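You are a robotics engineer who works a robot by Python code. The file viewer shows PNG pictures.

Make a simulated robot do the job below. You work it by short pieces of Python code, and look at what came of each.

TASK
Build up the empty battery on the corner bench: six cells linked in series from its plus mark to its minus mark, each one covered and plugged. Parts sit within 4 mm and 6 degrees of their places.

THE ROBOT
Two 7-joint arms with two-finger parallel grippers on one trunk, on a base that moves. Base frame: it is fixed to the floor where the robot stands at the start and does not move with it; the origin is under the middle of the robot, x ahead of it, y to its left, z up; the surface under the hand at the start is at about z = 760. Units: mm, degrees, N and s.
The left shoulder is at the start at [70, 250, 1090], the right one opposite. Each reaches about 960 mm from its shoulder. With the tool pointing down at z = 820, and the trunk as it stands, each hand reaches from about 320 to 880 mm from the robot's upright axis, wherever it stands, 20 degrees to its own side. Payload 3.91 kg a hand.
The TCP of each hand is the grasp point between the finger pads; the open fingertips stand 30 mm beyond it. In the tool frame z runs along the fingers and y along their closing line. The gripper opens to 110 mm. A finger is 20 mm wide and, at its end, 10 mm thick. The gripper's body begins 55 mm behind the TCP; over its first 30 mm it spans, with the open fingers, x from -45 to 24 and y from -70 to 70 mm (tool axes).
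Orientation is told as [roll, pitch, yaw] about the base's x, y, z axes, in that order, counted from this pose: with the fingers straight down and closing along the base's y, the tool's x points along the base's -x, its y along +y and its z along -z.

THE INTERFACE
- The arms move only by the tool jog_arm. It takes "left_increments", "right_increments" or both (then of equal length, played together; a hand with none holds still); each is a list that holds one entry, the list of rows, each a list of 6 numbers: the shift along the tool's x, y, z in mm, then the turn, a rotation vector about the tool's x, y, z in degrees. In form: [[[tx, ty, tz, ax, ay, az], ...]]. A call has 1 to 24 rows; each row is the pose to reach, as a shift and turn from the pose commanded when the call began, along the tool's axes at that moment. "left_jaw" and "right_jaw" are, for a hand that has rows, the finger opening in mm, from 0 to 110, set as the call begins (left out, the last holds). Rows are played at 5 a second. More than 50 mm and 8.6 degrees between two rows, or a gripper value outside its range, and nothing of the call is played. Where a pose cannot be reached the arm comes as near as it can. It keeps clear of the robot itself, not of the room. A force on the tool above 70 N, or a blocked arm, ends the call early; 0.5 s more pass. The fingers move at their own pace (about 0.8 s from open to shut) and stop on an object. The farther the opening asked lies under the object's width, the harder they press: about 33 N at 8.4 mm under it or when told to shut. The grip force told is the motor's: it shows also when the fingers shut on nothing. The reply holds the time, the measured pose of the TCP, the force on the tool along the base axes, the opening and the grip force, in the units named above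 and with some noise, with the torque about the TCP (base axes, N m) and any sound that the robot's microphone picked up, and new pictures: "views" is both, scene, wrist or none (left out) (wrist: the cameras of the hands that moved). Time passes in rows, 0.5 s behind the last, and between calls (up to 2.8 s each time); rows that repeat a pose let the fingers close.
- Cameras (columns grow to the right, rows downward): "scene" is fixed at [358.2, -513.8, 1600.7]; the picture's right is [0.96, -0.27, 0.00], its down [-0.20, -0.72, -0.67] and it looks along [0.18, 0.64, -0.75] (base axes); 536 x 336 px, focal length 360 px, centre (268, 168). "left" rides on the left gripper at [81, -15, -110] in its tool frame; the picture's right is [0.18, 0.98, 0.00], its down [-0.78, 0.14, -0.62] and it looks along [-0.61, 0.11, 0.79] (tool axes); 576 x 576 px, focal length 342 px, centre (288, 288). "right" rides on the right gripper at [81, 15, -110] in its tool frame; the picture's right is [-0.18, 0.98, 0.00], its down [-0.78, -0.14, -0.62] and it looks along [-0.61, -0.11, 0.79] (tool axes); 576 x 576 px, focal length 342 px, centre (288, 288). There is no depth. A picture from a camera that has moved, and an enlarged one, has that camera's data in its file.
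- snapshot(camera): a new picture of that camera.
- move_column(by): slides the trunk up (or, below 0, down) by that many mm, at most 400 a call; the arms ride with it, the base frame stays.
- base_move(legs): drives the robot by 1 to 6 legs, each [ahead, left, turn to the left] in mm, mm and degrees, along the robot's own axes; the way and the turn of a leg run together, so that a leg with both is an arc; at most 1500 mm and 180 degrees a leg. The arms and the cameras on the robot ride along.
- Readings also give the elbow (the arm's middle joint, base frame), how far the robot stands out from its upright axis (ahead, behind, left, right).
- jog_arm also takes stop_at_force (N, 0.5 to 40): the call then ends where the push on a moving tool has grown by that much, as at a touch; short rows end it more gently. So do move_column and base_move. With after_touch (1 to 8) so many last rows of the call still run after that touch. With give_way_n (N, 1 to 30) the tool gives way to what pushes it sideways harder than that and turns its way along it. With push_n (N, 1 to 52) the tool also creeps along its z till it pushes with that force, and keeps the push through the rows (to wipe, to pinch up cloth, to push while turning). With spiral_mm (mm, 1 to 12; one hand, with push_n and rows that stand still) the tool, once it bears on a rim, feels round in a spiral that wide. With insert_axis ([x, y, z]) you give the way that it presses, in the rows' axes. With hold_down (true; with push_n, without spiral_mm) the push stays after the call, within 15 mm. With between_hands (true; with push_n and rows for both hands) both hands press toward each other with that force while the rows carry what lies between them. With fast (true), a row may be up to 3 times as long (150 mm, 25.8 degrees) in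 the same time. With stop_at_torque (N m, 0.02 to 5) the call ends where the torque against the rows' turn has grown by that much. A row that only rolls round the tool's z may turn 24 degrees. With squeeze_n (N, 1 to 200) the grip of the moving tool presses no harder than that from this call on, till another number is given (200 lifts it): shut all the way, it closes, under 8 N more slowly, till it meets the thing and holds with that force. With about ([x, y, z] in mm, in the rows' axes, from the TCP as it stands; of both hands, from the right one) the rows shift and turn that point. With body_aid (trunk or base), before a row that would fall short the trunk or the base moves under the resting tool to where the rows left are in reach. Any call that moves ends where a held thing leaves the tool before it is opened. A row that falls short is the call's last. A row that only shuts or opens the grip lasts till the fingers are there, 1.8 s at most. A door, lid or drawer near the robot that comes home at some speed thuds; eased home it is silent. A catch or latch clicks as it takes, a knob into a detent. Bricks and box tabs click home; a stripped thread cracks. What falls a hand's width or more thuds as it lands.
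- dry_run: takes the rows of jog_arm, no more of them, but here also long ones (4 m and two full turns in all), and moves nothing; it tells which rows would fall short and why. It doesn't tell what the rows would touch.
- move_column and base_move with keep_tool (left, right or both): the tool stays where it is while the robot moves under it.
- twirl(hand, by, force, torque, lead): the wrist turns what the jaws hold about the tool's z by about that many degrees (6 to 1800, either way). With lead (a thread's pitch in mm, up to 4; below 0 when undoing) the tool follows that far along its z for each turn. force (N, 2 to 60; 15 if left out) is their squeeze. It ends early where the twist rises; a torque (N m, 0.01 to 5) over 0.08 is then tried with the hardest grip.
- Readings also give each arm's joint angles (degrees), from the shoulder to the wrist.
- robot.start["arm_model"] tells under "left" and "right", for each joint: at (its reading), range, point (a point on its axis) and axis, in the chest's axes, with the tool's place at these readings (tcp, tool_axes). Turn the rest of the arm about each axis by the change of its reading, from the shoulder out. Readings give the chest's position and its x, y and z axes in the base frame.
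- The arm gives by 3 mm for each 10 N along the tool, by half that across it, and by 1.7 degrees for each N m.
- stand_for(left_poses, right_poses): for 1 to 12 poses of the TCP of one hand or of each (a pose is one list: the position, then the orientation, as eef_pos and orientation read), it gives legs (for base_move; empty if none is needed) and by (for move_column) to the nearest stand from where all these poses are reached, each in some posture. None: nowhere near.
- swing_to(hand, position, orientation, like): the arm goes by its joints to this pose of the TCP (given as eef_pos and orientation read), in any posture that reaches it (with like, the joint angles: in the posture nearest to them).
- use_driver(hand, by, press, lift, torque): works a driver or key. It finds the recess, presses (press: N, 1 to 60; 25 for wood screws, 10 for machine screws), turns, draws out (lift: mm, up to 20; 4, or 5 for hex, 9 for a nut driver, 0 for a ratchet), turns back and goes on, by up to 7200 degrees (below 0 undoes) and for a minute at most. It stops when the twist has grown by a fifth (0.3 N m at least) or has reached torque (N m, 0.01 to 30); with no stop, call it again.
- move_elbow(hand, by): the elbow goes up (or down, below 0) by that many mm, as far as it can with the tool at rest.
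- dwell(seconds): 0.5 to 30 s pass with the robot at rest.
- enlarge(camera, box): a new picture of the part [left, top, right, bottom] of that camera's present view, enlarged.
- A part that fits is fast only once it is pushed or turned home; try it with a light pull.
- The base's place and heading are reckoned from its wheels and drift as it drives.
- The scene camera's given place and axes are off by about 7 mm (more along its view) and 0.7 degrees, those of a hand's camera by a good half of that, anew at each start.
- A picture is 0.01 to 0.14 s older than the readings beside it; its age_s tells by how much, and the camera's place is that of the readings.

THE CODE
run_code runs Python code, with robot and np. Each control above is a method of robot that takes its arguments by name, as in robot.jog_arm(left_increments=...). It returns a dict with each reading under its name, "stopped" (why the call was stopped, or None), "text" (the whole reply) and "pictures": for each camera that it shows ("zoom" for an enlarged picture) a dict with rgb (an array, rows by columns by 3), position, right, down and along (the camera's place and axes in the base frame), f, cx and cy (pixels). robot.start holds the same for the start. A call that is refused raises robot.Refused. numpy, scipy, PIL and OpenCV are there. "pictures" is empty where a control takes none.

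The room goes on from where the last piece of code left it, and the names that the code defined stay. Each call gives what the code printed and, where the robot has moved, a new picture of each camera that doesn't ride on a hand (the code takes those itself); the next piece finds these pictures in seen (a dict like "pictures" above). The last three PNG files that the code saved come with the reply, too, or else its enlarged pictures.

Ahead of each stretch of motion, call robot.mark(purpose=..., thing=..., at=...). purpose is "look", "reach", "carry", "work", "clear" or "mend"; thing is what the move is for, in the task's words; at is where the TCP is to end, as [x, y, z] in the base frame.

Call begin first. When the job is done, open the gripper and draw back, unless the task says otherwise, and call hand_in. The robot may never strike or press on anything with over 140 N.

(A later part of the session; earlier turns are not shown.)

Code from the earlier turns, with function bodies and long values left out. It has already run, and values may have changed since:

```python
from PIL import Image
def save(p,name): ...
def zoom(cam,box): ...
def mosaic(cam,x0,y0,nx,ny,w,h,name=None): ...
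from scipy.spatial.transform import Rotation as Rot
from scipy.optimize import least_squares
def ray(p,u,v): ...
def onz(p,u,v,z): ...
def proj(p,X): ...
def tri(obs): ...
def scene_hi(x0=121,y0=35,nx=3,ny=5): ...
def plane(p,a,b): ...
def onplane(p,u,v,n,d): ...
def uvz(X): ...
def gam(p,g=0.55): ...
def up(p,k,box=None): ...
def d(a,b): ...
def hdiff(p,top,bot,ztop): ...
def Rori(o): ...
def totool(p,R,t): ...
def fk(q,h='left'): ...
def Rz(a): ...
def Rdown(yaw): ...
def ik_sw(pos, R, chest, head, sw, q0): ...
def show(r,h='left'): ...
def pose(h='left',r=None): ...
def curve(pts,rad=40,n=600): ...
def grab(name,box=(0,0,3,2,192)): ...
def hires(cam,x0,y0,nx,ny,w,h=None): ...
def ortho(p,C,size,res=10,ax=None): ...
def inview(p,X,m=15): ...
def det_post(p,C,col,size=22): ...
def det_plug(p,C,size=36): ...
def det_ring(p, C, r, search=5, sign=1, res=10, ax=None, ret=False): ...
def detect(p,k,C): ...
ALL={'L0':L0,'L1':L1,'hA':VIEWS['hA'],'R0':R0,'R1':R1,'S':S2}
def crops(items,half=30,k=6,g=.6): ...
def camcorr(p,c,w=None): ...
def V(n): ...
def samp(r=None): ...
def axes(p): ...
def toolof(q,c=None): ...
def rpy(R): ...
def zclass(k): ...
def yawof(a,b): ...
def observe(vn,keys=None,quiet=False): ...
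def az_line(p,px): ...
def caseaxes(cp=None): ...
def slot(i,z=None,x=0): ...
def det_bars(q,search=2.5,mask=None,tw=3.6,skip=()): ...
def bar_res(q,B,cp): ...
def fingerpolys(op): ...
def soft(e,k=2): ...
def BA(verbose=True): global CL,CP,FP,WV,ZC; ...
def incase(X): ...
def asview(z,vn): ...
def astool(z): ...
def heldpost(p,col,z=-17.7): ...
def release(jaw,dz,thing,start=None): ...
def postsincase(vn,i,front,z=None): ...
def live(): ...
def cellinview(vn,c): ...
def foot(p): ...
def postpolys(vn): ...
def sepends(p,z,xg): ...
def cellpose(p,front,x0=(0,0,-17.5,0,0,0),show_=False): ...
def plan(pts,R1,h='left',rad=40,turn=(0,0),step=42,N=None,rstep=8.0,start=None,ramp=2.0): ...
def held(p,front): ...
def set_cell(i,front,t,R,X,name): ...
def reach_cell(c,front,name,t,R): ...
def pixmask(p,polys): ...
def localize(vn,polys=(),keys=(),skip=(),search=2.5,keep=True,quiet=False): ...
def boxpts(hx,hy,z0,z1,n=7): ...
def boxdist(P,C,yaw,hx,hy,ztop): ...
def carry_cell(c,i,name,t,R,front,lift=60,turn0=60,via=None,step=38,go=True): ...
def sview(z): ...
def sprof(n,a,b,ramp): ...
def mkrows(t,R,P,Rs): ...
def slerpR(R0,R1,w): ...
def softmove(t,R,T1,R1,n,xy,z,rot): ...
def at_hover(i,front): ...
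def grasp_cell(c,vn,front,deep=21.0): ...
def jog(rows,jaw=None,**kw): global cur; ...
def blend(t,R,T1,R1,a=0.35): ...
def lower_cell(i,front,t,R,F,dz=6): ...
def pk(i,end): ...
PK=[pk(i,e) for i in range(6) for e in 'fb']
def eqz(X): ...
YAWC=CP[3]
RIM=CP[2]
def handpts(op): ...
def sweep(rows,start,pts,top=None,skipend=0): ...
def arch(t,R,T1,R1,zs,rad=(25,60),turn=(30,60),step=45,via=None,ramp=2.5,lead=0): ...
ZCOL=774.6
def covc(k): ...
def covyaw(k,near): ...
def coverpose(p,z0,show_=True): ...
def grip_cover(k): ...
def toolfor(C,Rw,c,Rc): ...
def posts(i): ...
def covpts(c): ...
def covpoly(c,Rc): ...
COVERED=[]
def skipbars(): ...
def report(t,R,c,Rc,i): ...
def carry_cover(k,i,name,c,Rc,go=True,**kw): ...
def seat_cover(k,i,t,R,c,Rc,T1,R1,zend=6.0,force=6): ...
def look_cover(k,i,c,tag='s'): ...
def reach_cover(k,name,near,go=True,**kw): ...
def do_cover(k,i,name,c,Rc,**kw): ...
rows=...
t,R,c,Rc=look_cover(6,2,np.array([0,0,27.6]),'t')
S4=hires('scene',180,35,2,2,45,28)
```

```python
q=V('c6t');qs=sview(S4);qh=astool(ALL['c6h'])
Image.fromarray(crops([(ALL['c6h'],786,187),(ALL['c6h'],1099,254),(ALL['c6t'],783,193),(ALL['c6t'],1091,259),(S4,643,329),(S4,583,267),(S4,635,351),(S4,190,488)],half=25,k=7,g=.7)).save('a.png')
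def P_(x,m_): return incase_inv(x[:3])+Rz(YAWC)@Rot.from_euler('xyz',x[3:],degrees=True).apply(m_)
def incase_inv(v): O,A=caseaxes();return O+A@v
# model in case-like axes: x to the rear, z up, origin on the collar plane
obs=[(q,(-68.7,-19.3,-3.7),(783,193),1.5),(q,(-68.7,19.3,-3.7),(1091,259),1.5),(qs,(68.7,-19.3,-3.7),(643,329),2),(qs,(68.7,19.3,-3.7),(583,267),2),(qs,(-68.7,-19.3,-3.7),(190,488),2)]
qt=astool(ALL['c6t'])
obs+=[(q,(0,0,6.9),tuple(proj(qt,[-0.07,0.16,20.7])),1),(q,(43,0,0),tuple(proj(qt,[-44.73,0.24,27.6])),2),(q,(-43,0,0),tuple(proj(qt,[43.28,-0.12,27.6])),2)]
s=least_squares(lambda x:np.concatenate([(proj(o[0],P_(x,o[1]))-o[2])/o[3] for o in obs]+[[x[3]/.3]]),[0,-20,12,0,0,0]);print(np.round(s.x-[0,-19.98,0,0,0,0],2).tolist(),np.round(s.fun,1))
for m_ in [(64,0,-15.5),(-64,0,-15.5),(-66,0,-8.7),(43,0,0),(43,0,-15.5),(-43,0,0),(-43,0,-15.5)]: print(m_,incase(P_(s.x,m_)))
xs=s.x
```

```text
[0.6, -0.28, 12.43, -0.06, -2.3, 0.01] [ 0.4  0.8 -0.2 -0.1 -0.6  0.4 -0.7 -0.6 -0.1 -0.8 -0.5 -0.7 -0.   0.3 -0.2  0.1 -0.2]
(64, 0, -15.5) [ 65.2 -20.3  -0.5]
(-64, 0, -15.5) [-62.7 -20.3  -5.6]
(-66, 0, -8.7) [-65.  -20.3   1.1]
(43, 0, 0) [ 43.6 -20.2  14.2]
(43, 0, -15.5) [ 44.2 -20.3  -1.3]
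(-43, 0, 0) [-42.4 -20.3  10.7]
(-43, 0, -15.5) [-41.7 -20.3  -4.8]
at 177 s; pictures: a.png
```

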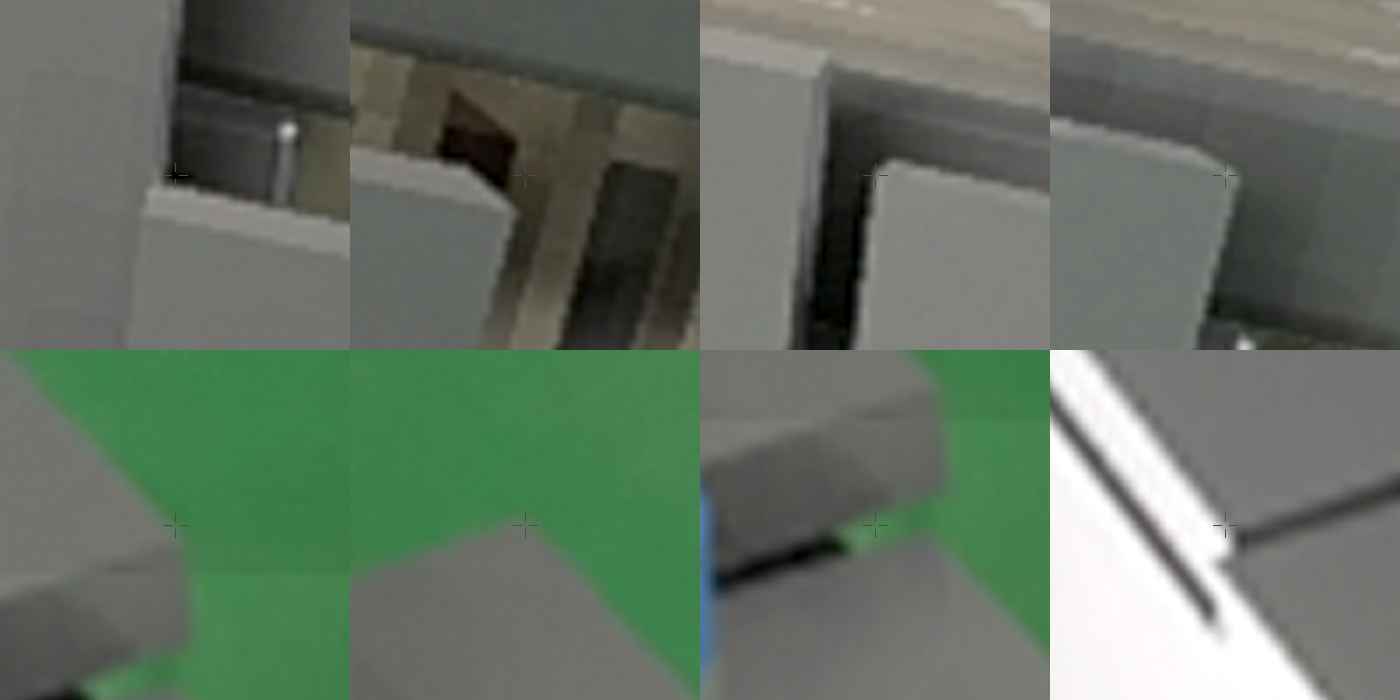

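```python
robot.mark(purpose='mend',thing='third cover, whose skirt caught on the rear rim',at=slot(2,RIM+37).round().tolist())
t,R=toolof(V('c6t'))
def covframe(x): return incase_inv(np.array(x[:3],float)),Rz(YAWC)@Rot.from_euler('xyz',x[3:],degrees=True).as_matrix()
C0_,Q0_=covframe(xs);ct=R.T@(C0_-t);Qt=R.T@Q0_;y2=-19.98
P=[];Rs=[]
for x in [(0.5,y2-.2,13.8,0,-2.3,0),(0.0,y2-.1,15,0,-2.0,0),(-0.4,y2,15,0,-1.4,0),(-0.4,y2,14.5,0,-0.8,0),(-0.3,y2,13,0,-0.3,0),(-0.2,y2,11,0,0,0),(-0.1,y2,9,0,0,0),(-0.1,y2,7,0,0,0),(-0.1,y2,5,0,0,0)]:
    C_,Q_=covframe(x);R_=Q_@Qt.T;P.append(C_-R_@ct);Rs.append(R_)
rows=mkrows(t,R,P,Rs);print(np.array(rows))
r=jog(rows,stop_at_force=10)
t,R,c,Rc=look_cover(6,2,np.array([0,0,27.4]),'u')
S4=hires('scene',180,35,2,2,45,28);save(gam(S4,.6),'b.png')
```

```text
[[ 0.1  0.1 -1.4 -0.1 -0.   0. ]
 [ 0.5  0.2 -2.6 -0.1  0.3  0. ]
 [ 0.6  0.3 -2.6 -0.1  0.9  0. ]
 [ 0.3  0.3 -2.1 -0.1  1.5  0. ]
 [-0.1  0.2 -0.6 -0.1  2.   0. ]
 [-0.3  0.2  1.4 -0.1  2.3  0. ]
 [-0.4  0.2  3.4 -0.1  2.3  0. ]
 [-0.4  0.2  5.4 -0.1  2.3  0. ]
 [-0.4  0.2  7.4 -0.1  2.3  0. ]]
t=179.4 [461.1, 545.2, 966.6] [0.1, 2.2, 14.8] F [-0.4, -0.3, 3.2] T [-0.02, 0.07, -0.01] open 25.1 32.7 q6,7 [-70.0, 8.9] elbow v427 z1297 vs cmd [0.0, 0.0, 0.0, 0.0, 0.0, 0.0]
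  > stopped in row 9 (left hand): the force on the tool changed by as much as was asked; the commanded pose now lies on the row's line, as far along as the tool got
[([43.23, -0.1, 27.4], np.float64(0.98), np.float64(0.56)), ([-44.24, 0.2, 27.4], np.float64(0.998), np.float64(0.54)), ([-0.02, 0.1, 20.5], np.float64(1.01), np.float64(0.67))]
cover in tool [0.15, 0.02, 26.83, -1.16, -0.1] res [ 0.1  0.   0.3 -0.5 -0.4  0.3]
c6u {'bars': (34, 0.14), 'p0f-': 0.07, 'p1f+': 0.06, 'p2f-': 0.03, 'p3f+': 0.04, 'p4f-': 0.07} vs reading [ 0.4 -0.3 -0.3] case [0.75, -20.33, 36.83] rpy [0.1, 2.22, 14.8]
holes vs posts [[-1.25, -0.33, -15.41], [-1.25, -0.37, -16.97]] cover vs slot [-0.44, -0.29, 10.03] rpy [0.1, 1.06, 14.9]
at 179 s; pictures: scene, a.png, b.png
```

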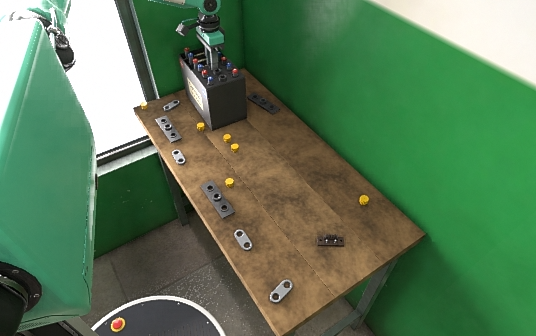

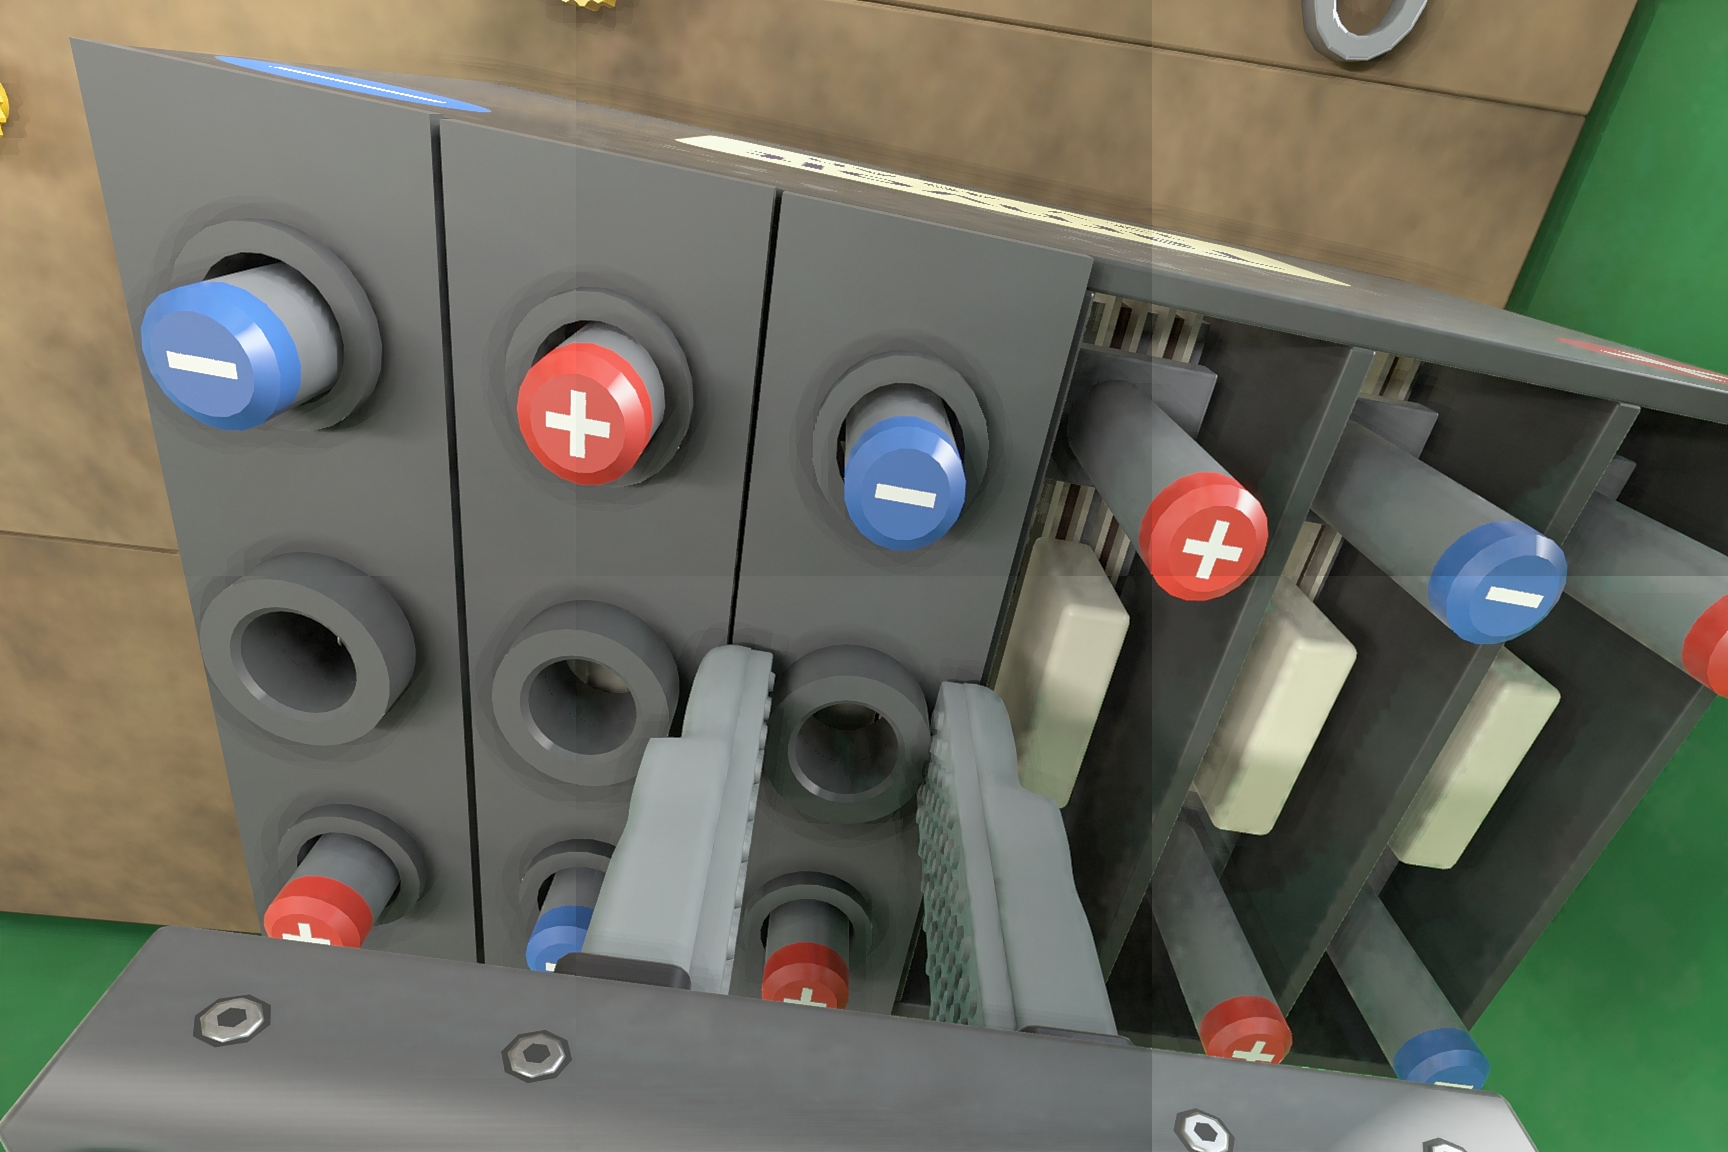

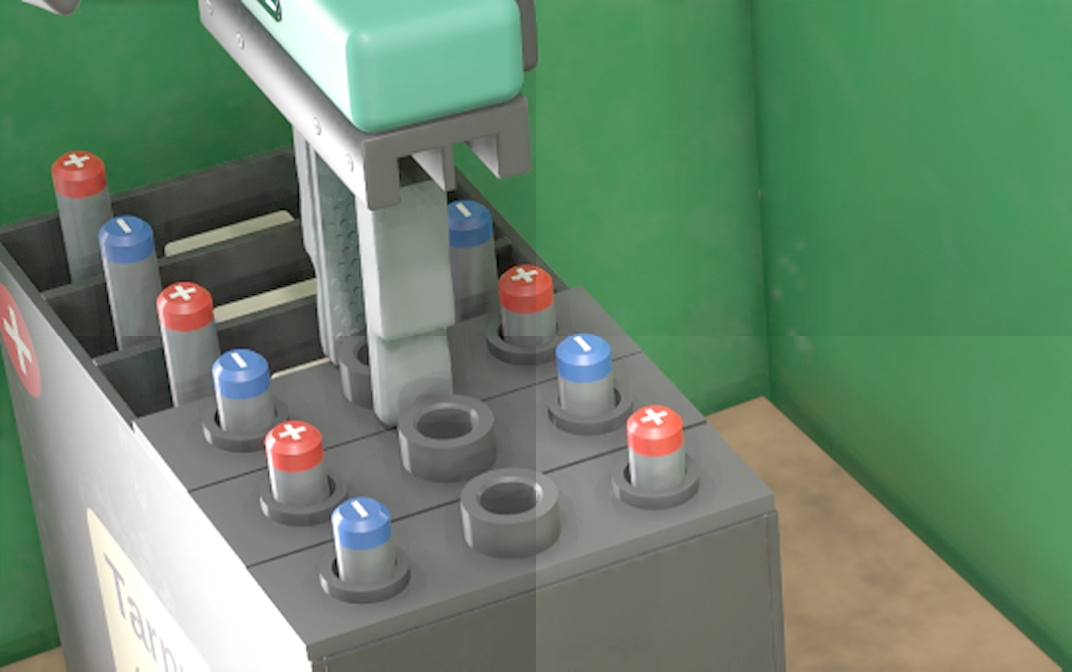

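```python
r=release(29.5,34,'third cover');COVERED.append(2)
def seat_cover(k,i,t,R,c,Rc,T1,R1,force=8):
    a,b=posts(i);C=(a+b)/2;Cs=slot(i);yw=yawof(a,b)
    tb,Rb=blend(t,R,T1,R1,0.1)
    Cm=C*.6+Cs*.4;Ce=C*.25+Cs*.75;Rw=Rdown(.3*yw+.7*YAWC)
    P=[toolfor(np.r_[Cm[:2],RIM+44.5],Rw,c,Rc)[0],toolfor(np.r_[Cm[:2],RIM+34],Rw,c,Rc)[0],toolfor(np.r_[Ce[:2],RIM+20],Rw,c,Rc)[0]]
    rows=plan(P,Rw@Rc.T,start=(tb,Rb),rad=2,step=5,turn=(0,24.5),ramp=1.5)
    r=jog(rows,stop_at_force=5)
    vn='c%dm'%k;p=grab(vn);ALL[vn]=p;save(gam(p,.7),'b.png')
    t,R=localize(vn,[covpoly(c,Rc)],keys=PK+live(),skip=skipbars()+((1,i),(1,i+1)),keep=False)
    c2,Rc2=coverpose(p,c[2]);report(t,R,c,Rc,i)
    assert not r['stopped'] and np.abs(c2-c).max()<1.2
    P=[toolfor(np.r_[Ce[:2],RIM+17.5],Rw,c,Rc)[0],toolfor(np.r_[Ce[:2],RIM+5.5],Rw,c,Rc)[0]]
    rows=plan(P,Rw@Rc.T,start=(t,R),rad=1,step=3,turn=(0,12),ramp=1.5)
    r=jog(rows,stop_at_force=force)
    return look_cover(k,i,c)
def do_cover(k,i,name,c,Rc,**kw):
    t,R,c,Rc,T1,R1=carry_cover(k,i,name,c,Rc,**kw)
    e=np.array([incase(t+R@(c+Rc@[x,0,0]))-incase(P) for x,P in zip((43,-43),posts(i))]);assert np.abs(e[:,:2]).max()<5 and e[:,2].min()>18
    return seat_cover(k,i,t,R,c,Rc,T1,R1)
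rows=reach_cover(4,'fourth cover',-70,go=False,rad=(25,130));dr=robot.dry_run(left_increments=[rows])['text'];print(dr);assert 'every row' in dr
c,Rc=reach_cover(4,'fourth cover',-70,rad=(25,130))
c,Rc=grip_cover(4)
t,R,c,Rc=do_cover(4,3,'fourth cover',c,Rc,rad=(140,16))
```

```text
t=180.8 [461.0, 544.2, 999.8] [0.0, 2.3, 14.8] F [-0.9, 0.1, -0.3] T [-0.03, 0.01, -0.01] open 29.2 0.1 q6,7 [-73.3, 9.1] elbow v431 z1308 vs cmd [-0.1, -1.0, -0.8, -0.1, 0.1, 0.0]
17 {'case': 40.0, 'posts': 13.7, 'wallF': 129.7, 'wallB': 161.7}
every row is in reach
17 {'case': 40.0, 'posts': 13.7, 'wallF': 129.7, 'wallB': 161.7}
t=185.2 [384.2, 128.5, 803.7] [0.2, 0.1, -71.9] F [0.3, -0.1, -0.3] T [0.0, -0.03, -0.03] open 36.5 0.2 q6,7 [-74.9, -9.6] elbow v349 z1103 vs cmd [-2.2, -2.0, 0.3, 0.0, -0.1, 0.0]
[([43.08, 0.47, 28.5], np.float64(0.995), np.float64(0.9)), ([-42.37, 0.46, 28.5], np.float64(0.995), np.float64(0.79)), ([0.38, 0.49, 21.6], np.float64(0.991), np.float64(0.89))]
cover in tool [-0.05, 0.53, 29.14, 0.16, -0.01] res [ 0.1 -0.3  0.1  0.  -0.2  0.4]
t=186.0 [384.0, 128.5, 803.9] [0.1, 0.1, -71.9] F [0.3, 0.6, 0.2] T [0.0, 0.01, 0.0] open 24.9 33.6 q6,7 [-75.0, -9.6] elbow v349 z1103 vs cmd [-2.4, -2.0, 0.5, 0.0, 0.0, 0.0]
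  > left_mean force: [-0.02, 0.05, 0.36]
  > right_mean force: [0.03, -0.26, 0.12]
[([42.68, 0.03, 28.0], np.float64(0.993), np.float64(0.92)), ([-42.55, 0.0, 28.0], np.float64(0.991), np.float64(0.72)), ([0.09, -0.01, 21.1], np.float64(0.989), np.float64(0.59))]
cover in tool [-0.49, 0.08, 28.88, 0.23, 0.0] res [ 0.  -0.4 -0.1  0.   0.   0.5]
18 {'case': 32.2, 'posts': 6.0, 'wallF': 89.4, 'wallB': 152.6}
t=190.4 [452.2, 585.8, 1004.1] [-0.2, 0.1, 14.9] F [-0.1, 0.3, -0.3] T [0.0, 0.01, -0.03] open 24.9 32.8 q6,7 [-70.4, 2.7] elbow v433 z1314 vs cmd [-0.9, 0.6, -1.7, -0.3, 0.3, -0.3]
[([42.47, 0.08, 28.88], np.float64(0.998), np.float64(0.82)), ([-43.26, 0.07, 28.88], np.float64(0.997), np.float64(0.83)), ([-0.39, 0.1, 21.98], np.float64(0.996), np.float64(0.64))]
cover in tool [-0.59, 0.11, 29.19, 0.08, -0.01] res [ 0.1 -0.1  0.1  0.  -0.2  0.2]
c4h {'bars': (27, 0.15), 'p0b+': 0.07, 'p1f+': 0.04, 'p1b-': 0.07, 'p2f-': 0.05, 'p4f-': 0.05, 'p5f+': 0.03, 'p5b-': 0.07} vs reading [ 0.9 -0.4 -0. ] case [2.96, 20.99, 74.62] rpy [-0.23, 0.05, 14.99]
holes vs posts [[2.9, 1.57, 19.31], [2.93, 1.33, 19.12]] cover vs slot [3.53, 1.01, 45.43] rpy [-0.23, 0.13, 15.0]
t=192.3 [449.9, 583.6, 979.6] [0.2, -0.2, 15.0] F [-1.4, 0.6, 0.3] T [0.02, 0.03, -0.04] open 24.9 32.7 q6,7 [-67.0, 3.2] elbow v430 z1310 vs cmd [-0.5, 0.2, -0.5, -0.0, 0.1, -0.1]
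c4m {'bars': (27, 0.14), 'p0b+': 0.04, 'p1f+': 0.02, 'p1b-': 0.05, 'p2f-': 0.03, 'p4f-': 0.04, 'p5f+': 0.02, 'p5b-': 0.04} vs reading [ 0.3 -0.4 -0.3] case [-0.38, 19.54, 49.9] rpy [0.19, -0.13, 14.98]
[([42.28, 0.1, 29.19], np.float64(1.008), np.float64(0.72)), ([-43.42, 0.04, 29.19], np.float64(0.988), np.float64(0.52)), ([-0.58, 0.11, 22.29], np.float64(0.997), np.float64(0.61))]
cover in tool [-0.77, 0.11, 29.5, 0.12, 0.03] res [ 0.1 -0.1  0.1  0.  -0.3  0.1]
holes vs posts [[-0.35, 0.34, -5.54], [-0.33, 0.09, -5.46]] cover vs slot [0.27, -0.23, 20.71] rpy [0.19, -0.05, 14.99]
t=194.6 [451.6, 583.0, 968.1] [-0.1, -0.3, 14.9] F [0.3, -0.6, 0.8] T [0.01, -0.06, -0.01] open 24.9 32.5 q6,7 [-65.8, 2.9] elbow v431 z1306 vs cmd [0.0, 0.0, 0.0, 0.0, 0.0, 0.0]
  > stopped in row 7 (left hand): the force on the tool changed by as much as was asked; the commanded pose now lies on the row's line, as far along as the tool got
[([42.42, 0.13, 29.19], np.float64(0.994), np.float64(0.52)), ([-43.19, -0.0, 29.19], np.float64(0.99), np.float64(0.53)), ([-0.61, 0.13, 22.29], np.float64(0.995), np.float64(0.64))]
cover in tool [-0.48, 0.08, 29.14, 0.45, 0.04] res [ 0.1  0.1  0.2  0.3 -0.3 -0.4]
c4s {'bars': (26, 0.09), 'p0b+': 0.09, 'p1f+': 0.05, 'p1b-': 0.07, 'p2f-': 0.05, 'p3f+': 0.02, 'p4f-': 0.02, 'p5f+': 0.04} vs reading [-1.1  0.  -0.2] case [-0.17, 19.32, 38.48] rpy [-0.01, -0.28, 14.93]
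holes vs posts [[-0.17, 0.07, -16.74], [-0.15, -0.35, -16.99]] cover vs slot [0.45, -0.58, 9.35] rpy [-0.01, 0.17, 14.88]
at 195 s; pictures: scene, b.png, a.png
```

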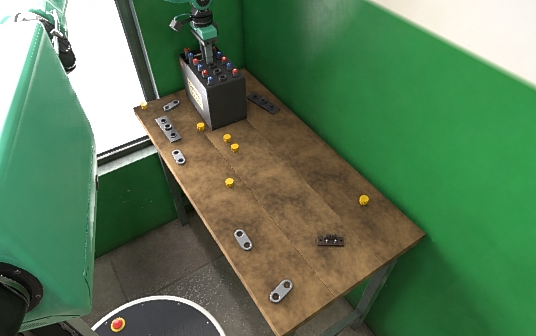

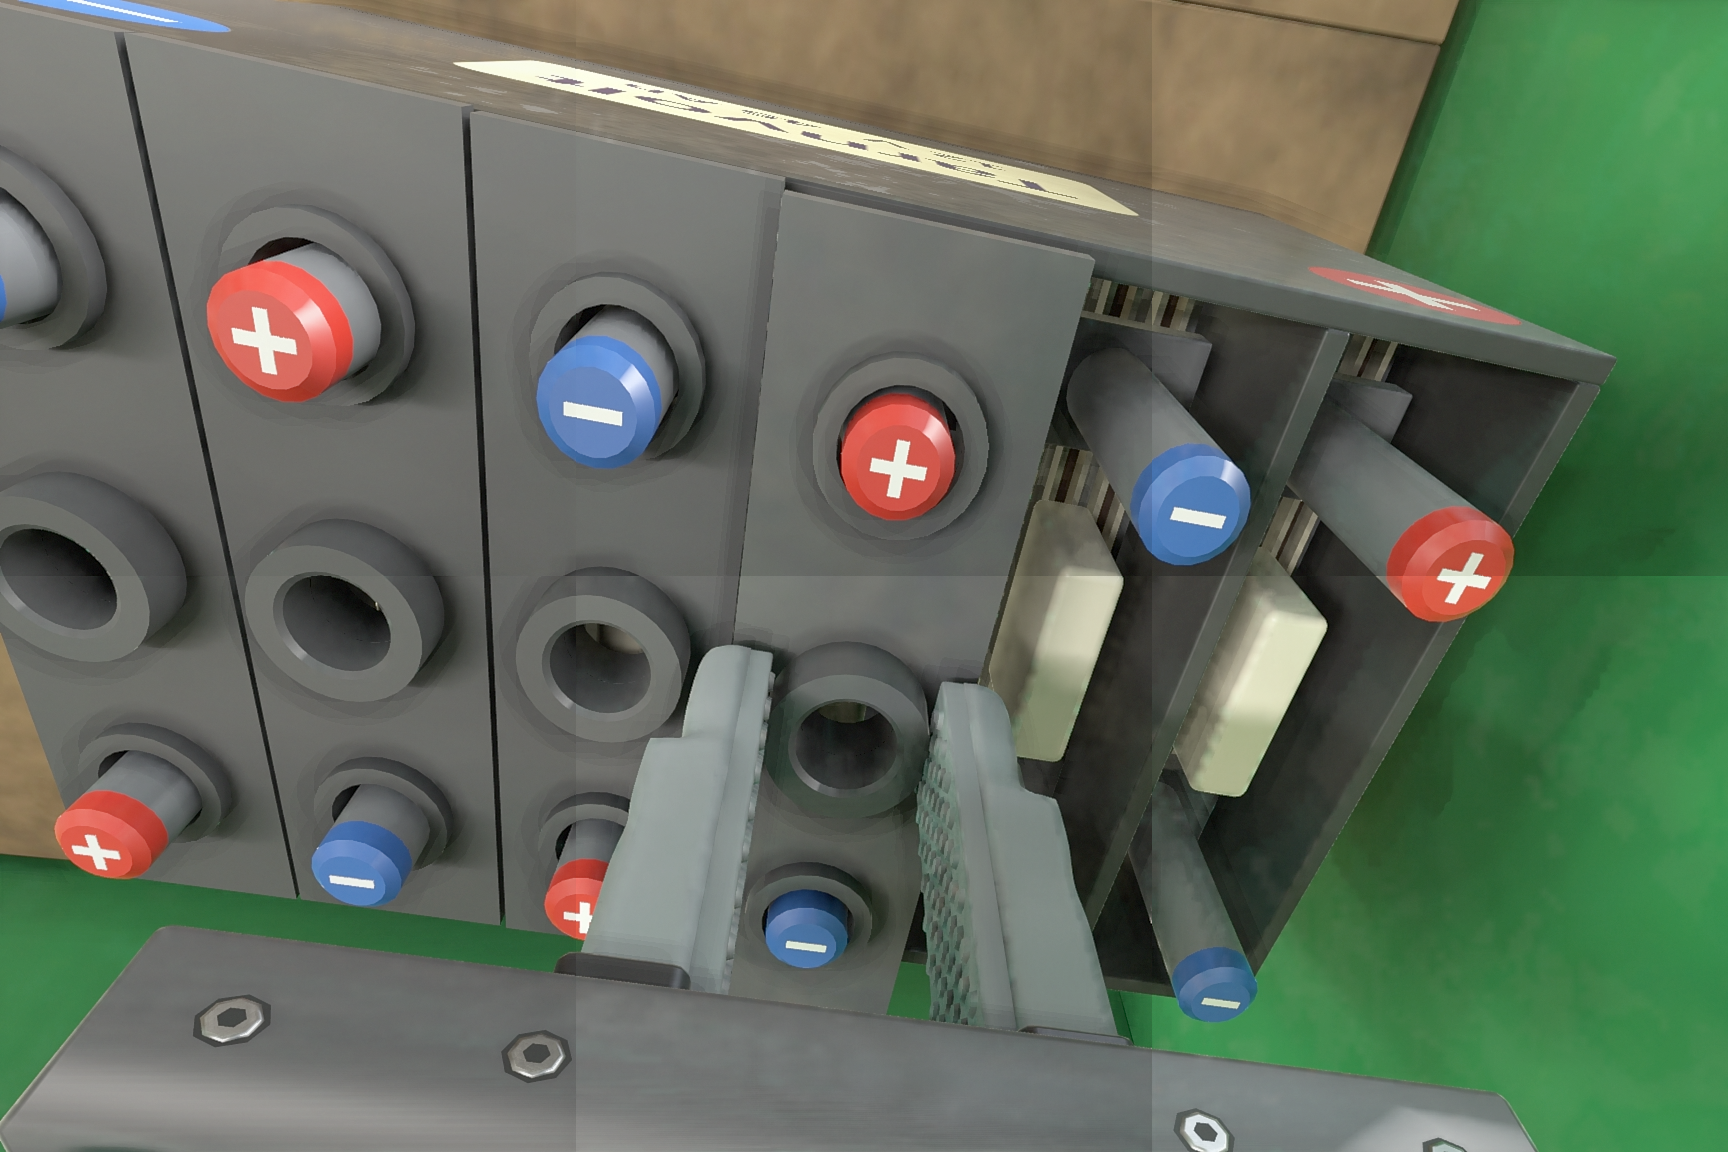

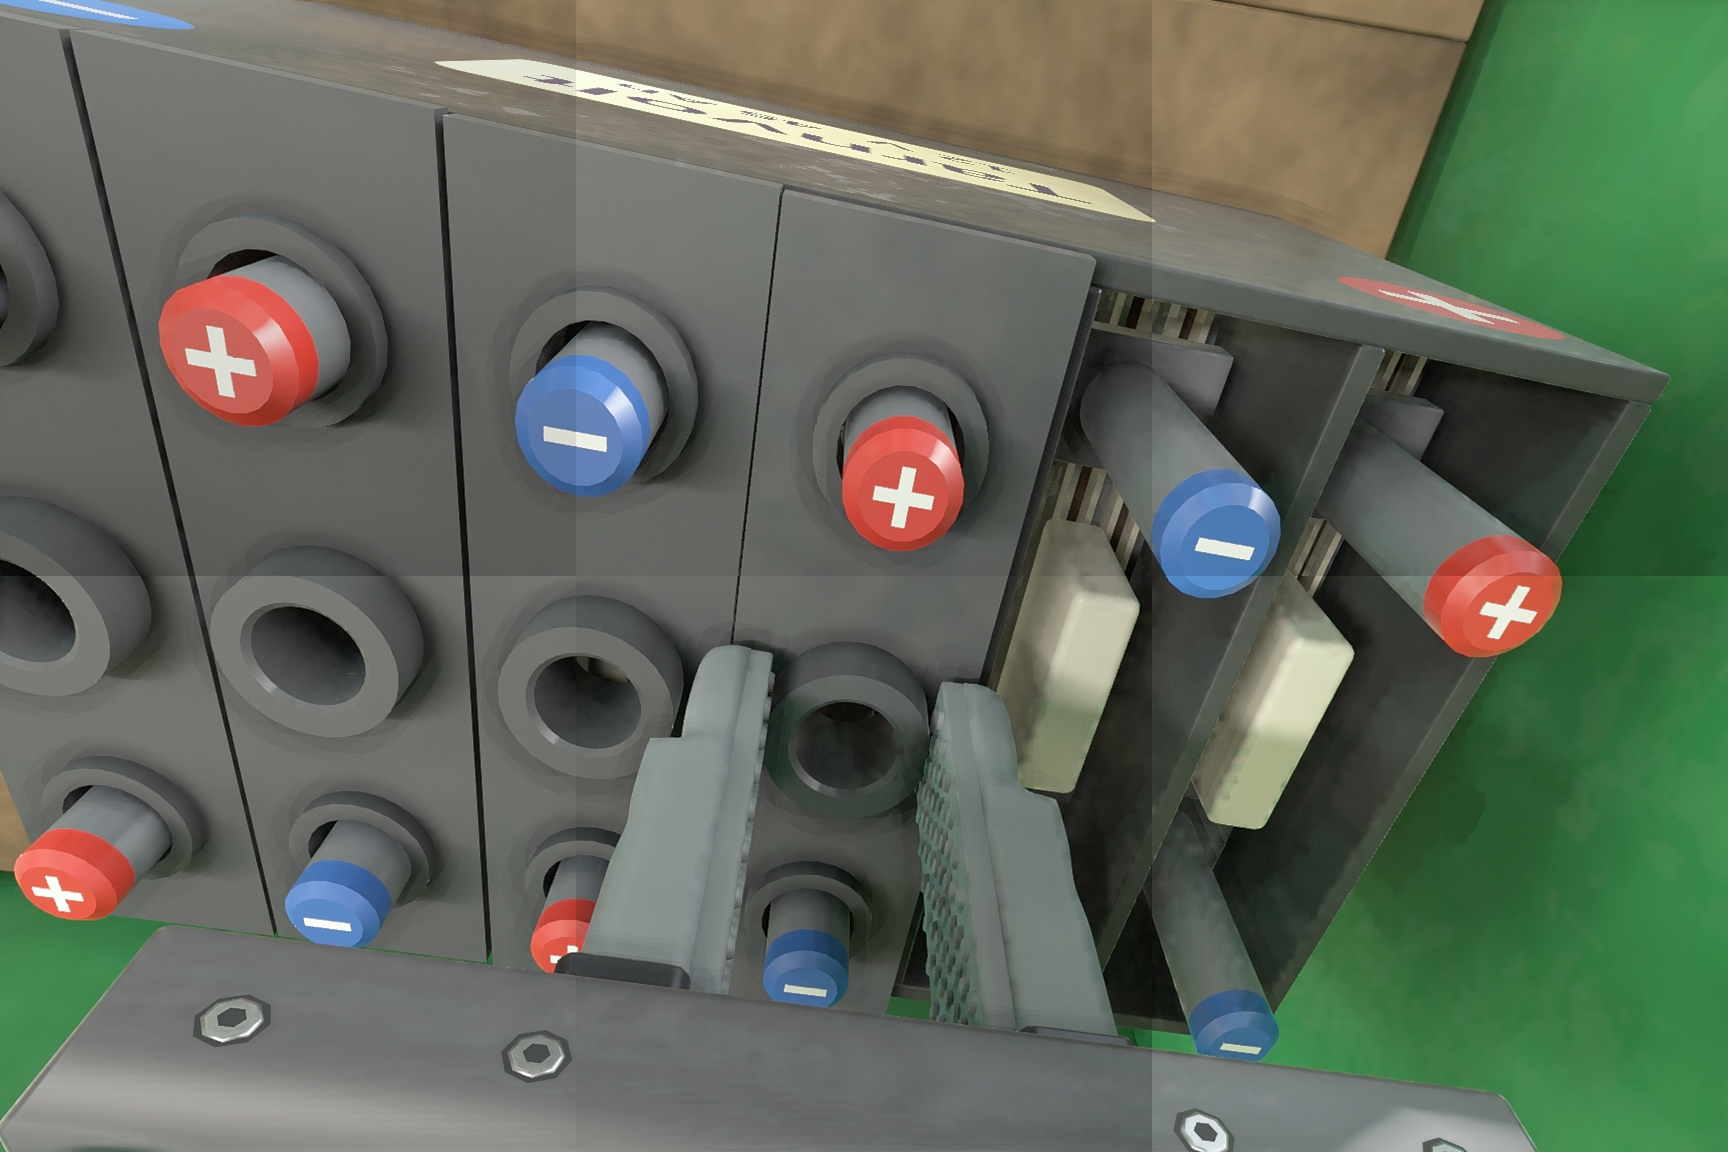

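```python
r=release(29.5,34,'fourth cover');COVERED.append(3)
t,R=pose();C=covc(5);R1=Rdown(covyaw(5,120))
rows=arch(t,R,np.r_[C[:2],870],R1,RIM+26+30+22,rad=(20,35),turn=(10,70));sw=sweep(rows,(t,R),handpts(37));print(len(rows),sw)
print(sweep([[0,0,67,0,0,0]],(np.r_[C[:2],870],R1),handpts(37)))
dr=robot.dry_run(left_increments=[rows])['text'];print(dr)
assert min(sw.values())>8 and 'every row' in dr
robot.mark(purpose='reach',thing='fifth cover',at=np.r_[C[:2],803].round().tolist())
r=jog(rows,jaw=37);print(r['left_elbow'])
p=grab('c5a');ALL['c5a']=p;save(gam(p,.7),'a.png')
save(gam(hires('scene',140,10,2,2,90,56),.7),'b.png')
```

```text
t=196.2 [450.4, 582.3, 1001.5] [-0.1, -0.2, 14.9] F [0.2, -0.3, -0.1] T [0.01, 0.01, -0.01] open 28.7 0.0 q6,7 [-69.2, 3.0] elbow v435 z1320 vs cmd [-1.2, -0.7, -0.6, -0.0, 0.1, -0.0]
18 {'case': 28.7, 'posts': 15.7, 'wallF': 89.9, 'wallB': 15.1}
{'case': 28.7, 'posts': 45.3, 'wallF': 202.1, 'wallB': 15.1}
every row is in reach
t=200.2 [628.8, 524.2, 869.9] [0.0, -0.2, 120.3] F [0.2, 0.3, 0.7] T [-0.01, 0.01, 0.0] open 37.2 0.0 q6,7 [-79.6, 107.9] elbow v320 z1135 vs cmd [-0.4, -0.3, -1.0, 0.1, 0.2, 0.1]
[276.4, 426.2, 1134.6]
at 200 s; pictures: scene, a.png, b.png
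```

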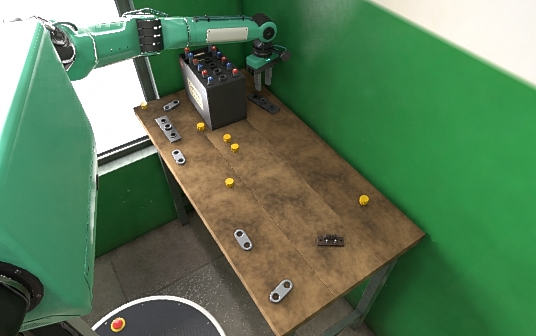

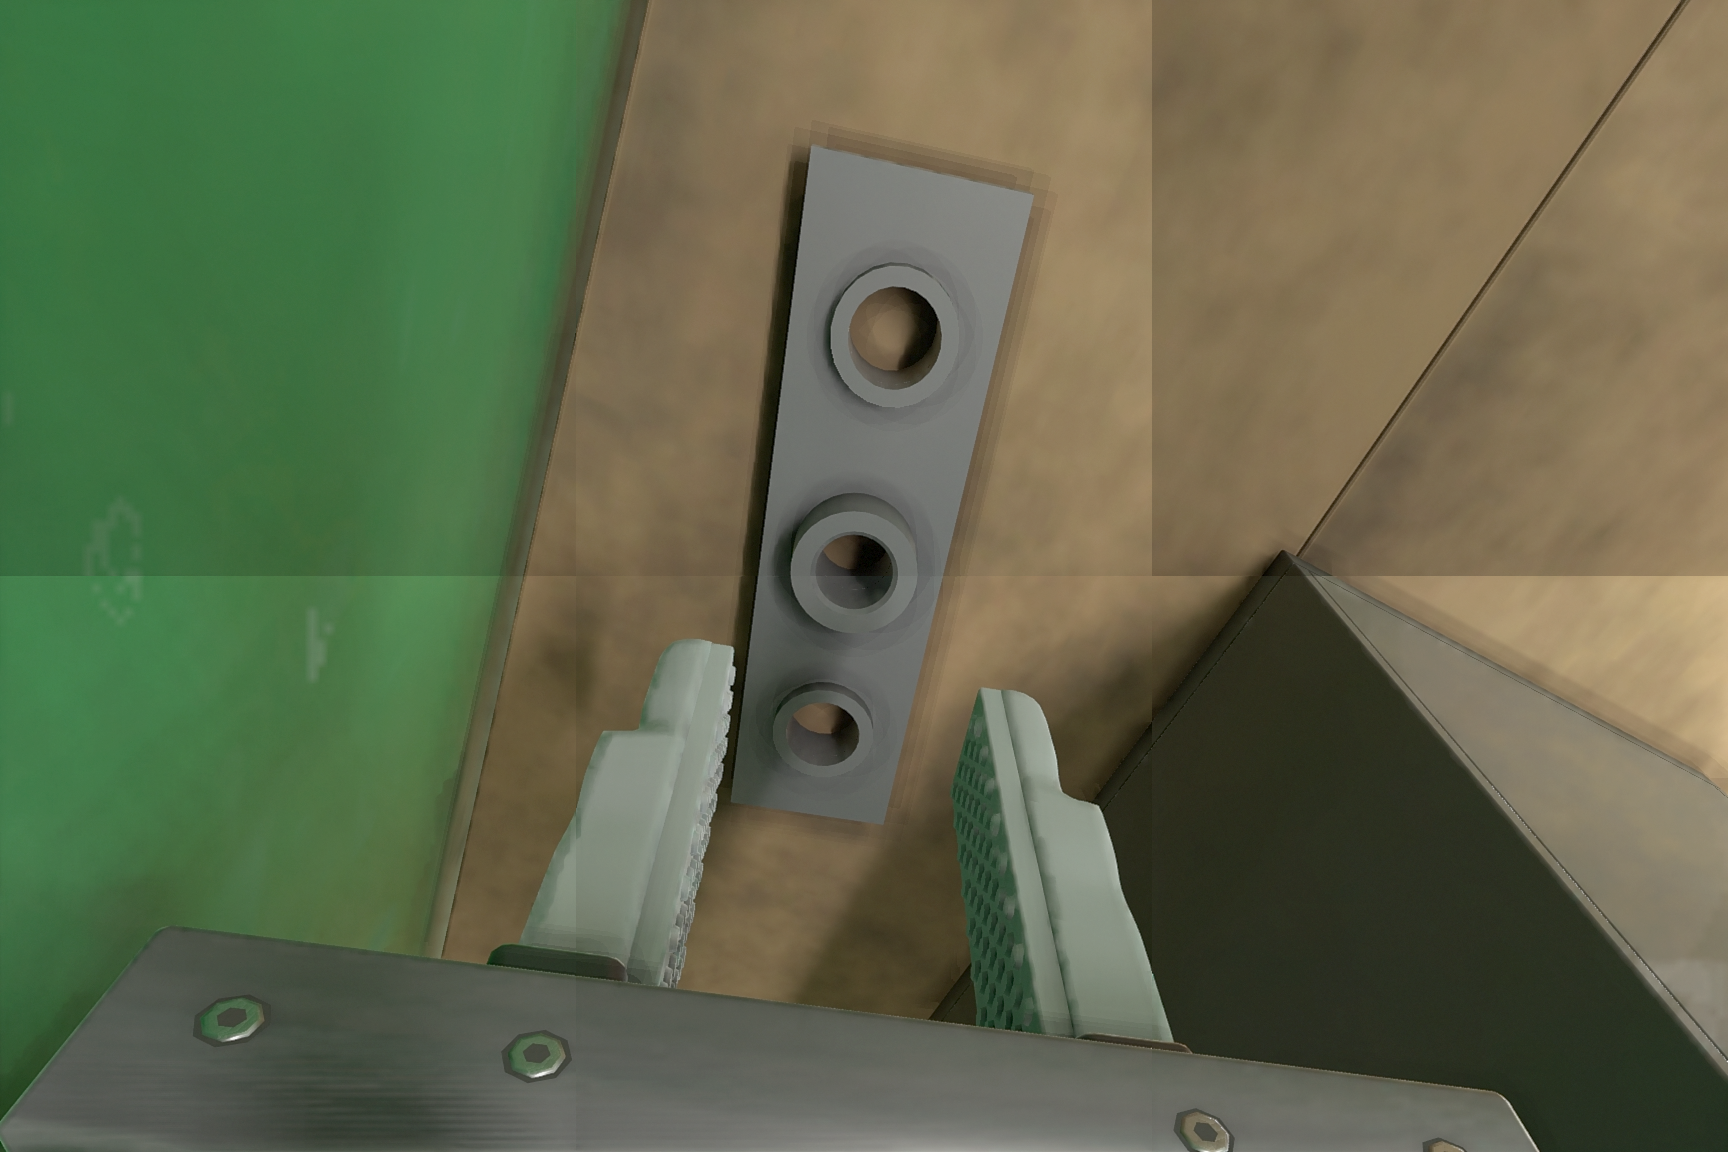

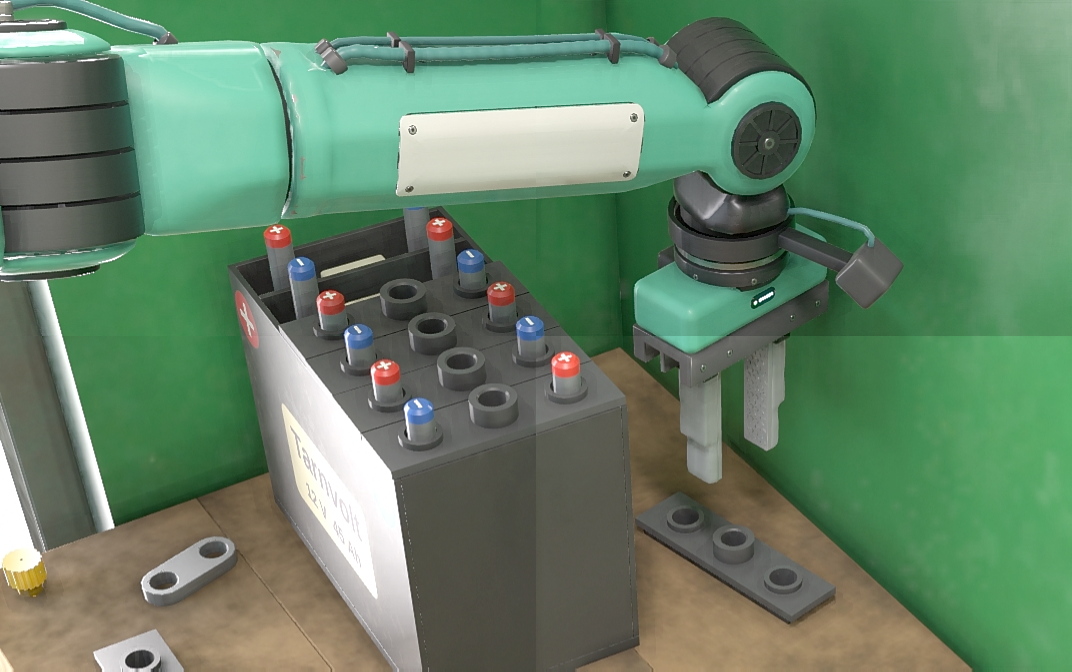

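```python
t,R=localize('c5a',keys=live(),skip='all',keep=False)
rows=plan([np.r_[C[:2],840],np.r_[C[:2],ZCOL+28.7]],R1,start=(t,R),step=20,rad=10,turn=(0,35))
r=jog(rows);assert not r['stopped']
p=grab('c5p');ALL['c5p']=p;c,Rc=coverpose(p,28.5)
if not(26.9<c[2]<30.5 and abs(c[0])<3.5 and abs(c[1])<3): r=jog([[c[0],c[1],c[2]-28.5,0,0,0]]*2)
c,Rc=grip_cover(5)
def carry_cover(k,i,name,c,Rc,go=True,**kw):
    t,R=pose();a,b=posts(i);C=(a+b)/2;C[2]=RIM+50
    T1,R1=toolfor(C,Rdown(yawof(a,b)),c,Rc)
    rows=arch(t,R,T1,R1,T1[2]+kw.pop('over',14),**{**dict(rad=(60,14),turn=(40,50)),**kw});rows.append(rows[-1])
    sw=sweep(rows,(t,R),np.vstack([handpts(26),covpts(c)]));print(len(rows),sw)
    if not go:return rows
    assert min(sw.values())>4
    robot.mark(purpose='carry',thing=name+' onto its cell',at=slot(i,RIM+37).round().tolist())
    r=jog(rows);assert not r['stopped']
    vn='c%dh'%k;p=grab(vn);ALL[vn]=p;save(gam(p,.7),'a.png')
    c,Rc=coverpose(p,c[2])
    t,R=localize(vn,[covpoly(c,Rc)],keys=PK+live(),skip=skipbars(),keep=False)
    report(t,R,c,Rc,i)
    return t,R,c,Rc,T1,R1
for tn in((40,50),(150,30),(180,20)): rows=carry_cover(5,4,'fifth cover',c,Rc,go=False,rad=(35,14),turn=tn)
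```

```text
c5a {'cov5a': 0.08, 'cov5b': 0.03} vs reading [-0.7 -0.1  0.1] case [156.46, -83.06, -59.45] rpy [-0.02, -0.17, 120.31]
t=201.9 [627.5, 523.0, 803.1] [0.0, 0.4, 120.3] F [0.3, -0.1, -0.7] T [-0.05, -0.01, 0.02] open 37.2 0.0 q6,7 [-72.9, 103.4] elbow v293 z1111 vs cmd [-1.5, -0.9, -1.1, -0.2, -0.0, 0.2]
[([42.7, 0.14, 28.5], np.float64(1.0), np.float64(0.94)), ([-43.16, 0.11, 28.5], np.float64(0.998), np.float64(1.0)), ([-0.29, 0.12, 21.6], np.float64(0.999), np.float64(0.86))]
cover in tool [-0.28, 0.13, 28.52, 0.14, 0.01] res [-0.   0.  -0.   0.1  0.  -0.1]
t=202.6 [627.7, 523.5, 802.9] [0.1, 0.4, 120.3] F [-0.7, -0.2, 0.2] T [0.03, 0.01, -0.01] open 25.0 32.8 q6,7 [-72.9, 103.2] elbow v296 z1110 vs cmd [-1.3, -0.4, -1.3, -0.3, 0.1, 0.2]
  > left_mean force: [0.41, 0.15, -0.16]
  > right_mean force: [-0.23, 0.24, -0.25]
[([43.03, 0.1, 28.0], np.float64(0.998), np.float64(0.89)), ([-43.23, 0.05, 28.0], np.float64(1.006), np.float64(0.99)), ([0.04, 0.09, 21.1], np.float64(1.002), np.float64(0.69))]
cover in tool [-0.02, 0.08, 28.0, -0.28, 0.06] res [ 0.1 -0.1  0.1 -0.1 -0.1  0.2]
19 {'case': 28.6, 'posts': 8.0, 'wallF': 48.8, 'wallB': 13.4}
21 {'case': 28.6, 'posts': 8.0, 'wallF': 48.8, 'wallB': 15.1}
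22 {'case': 28.6, 'posts': 8.0, 'wallF': 48.8, 'wallB': 15.1}
at 203 s; pictures: scene, a.png
```

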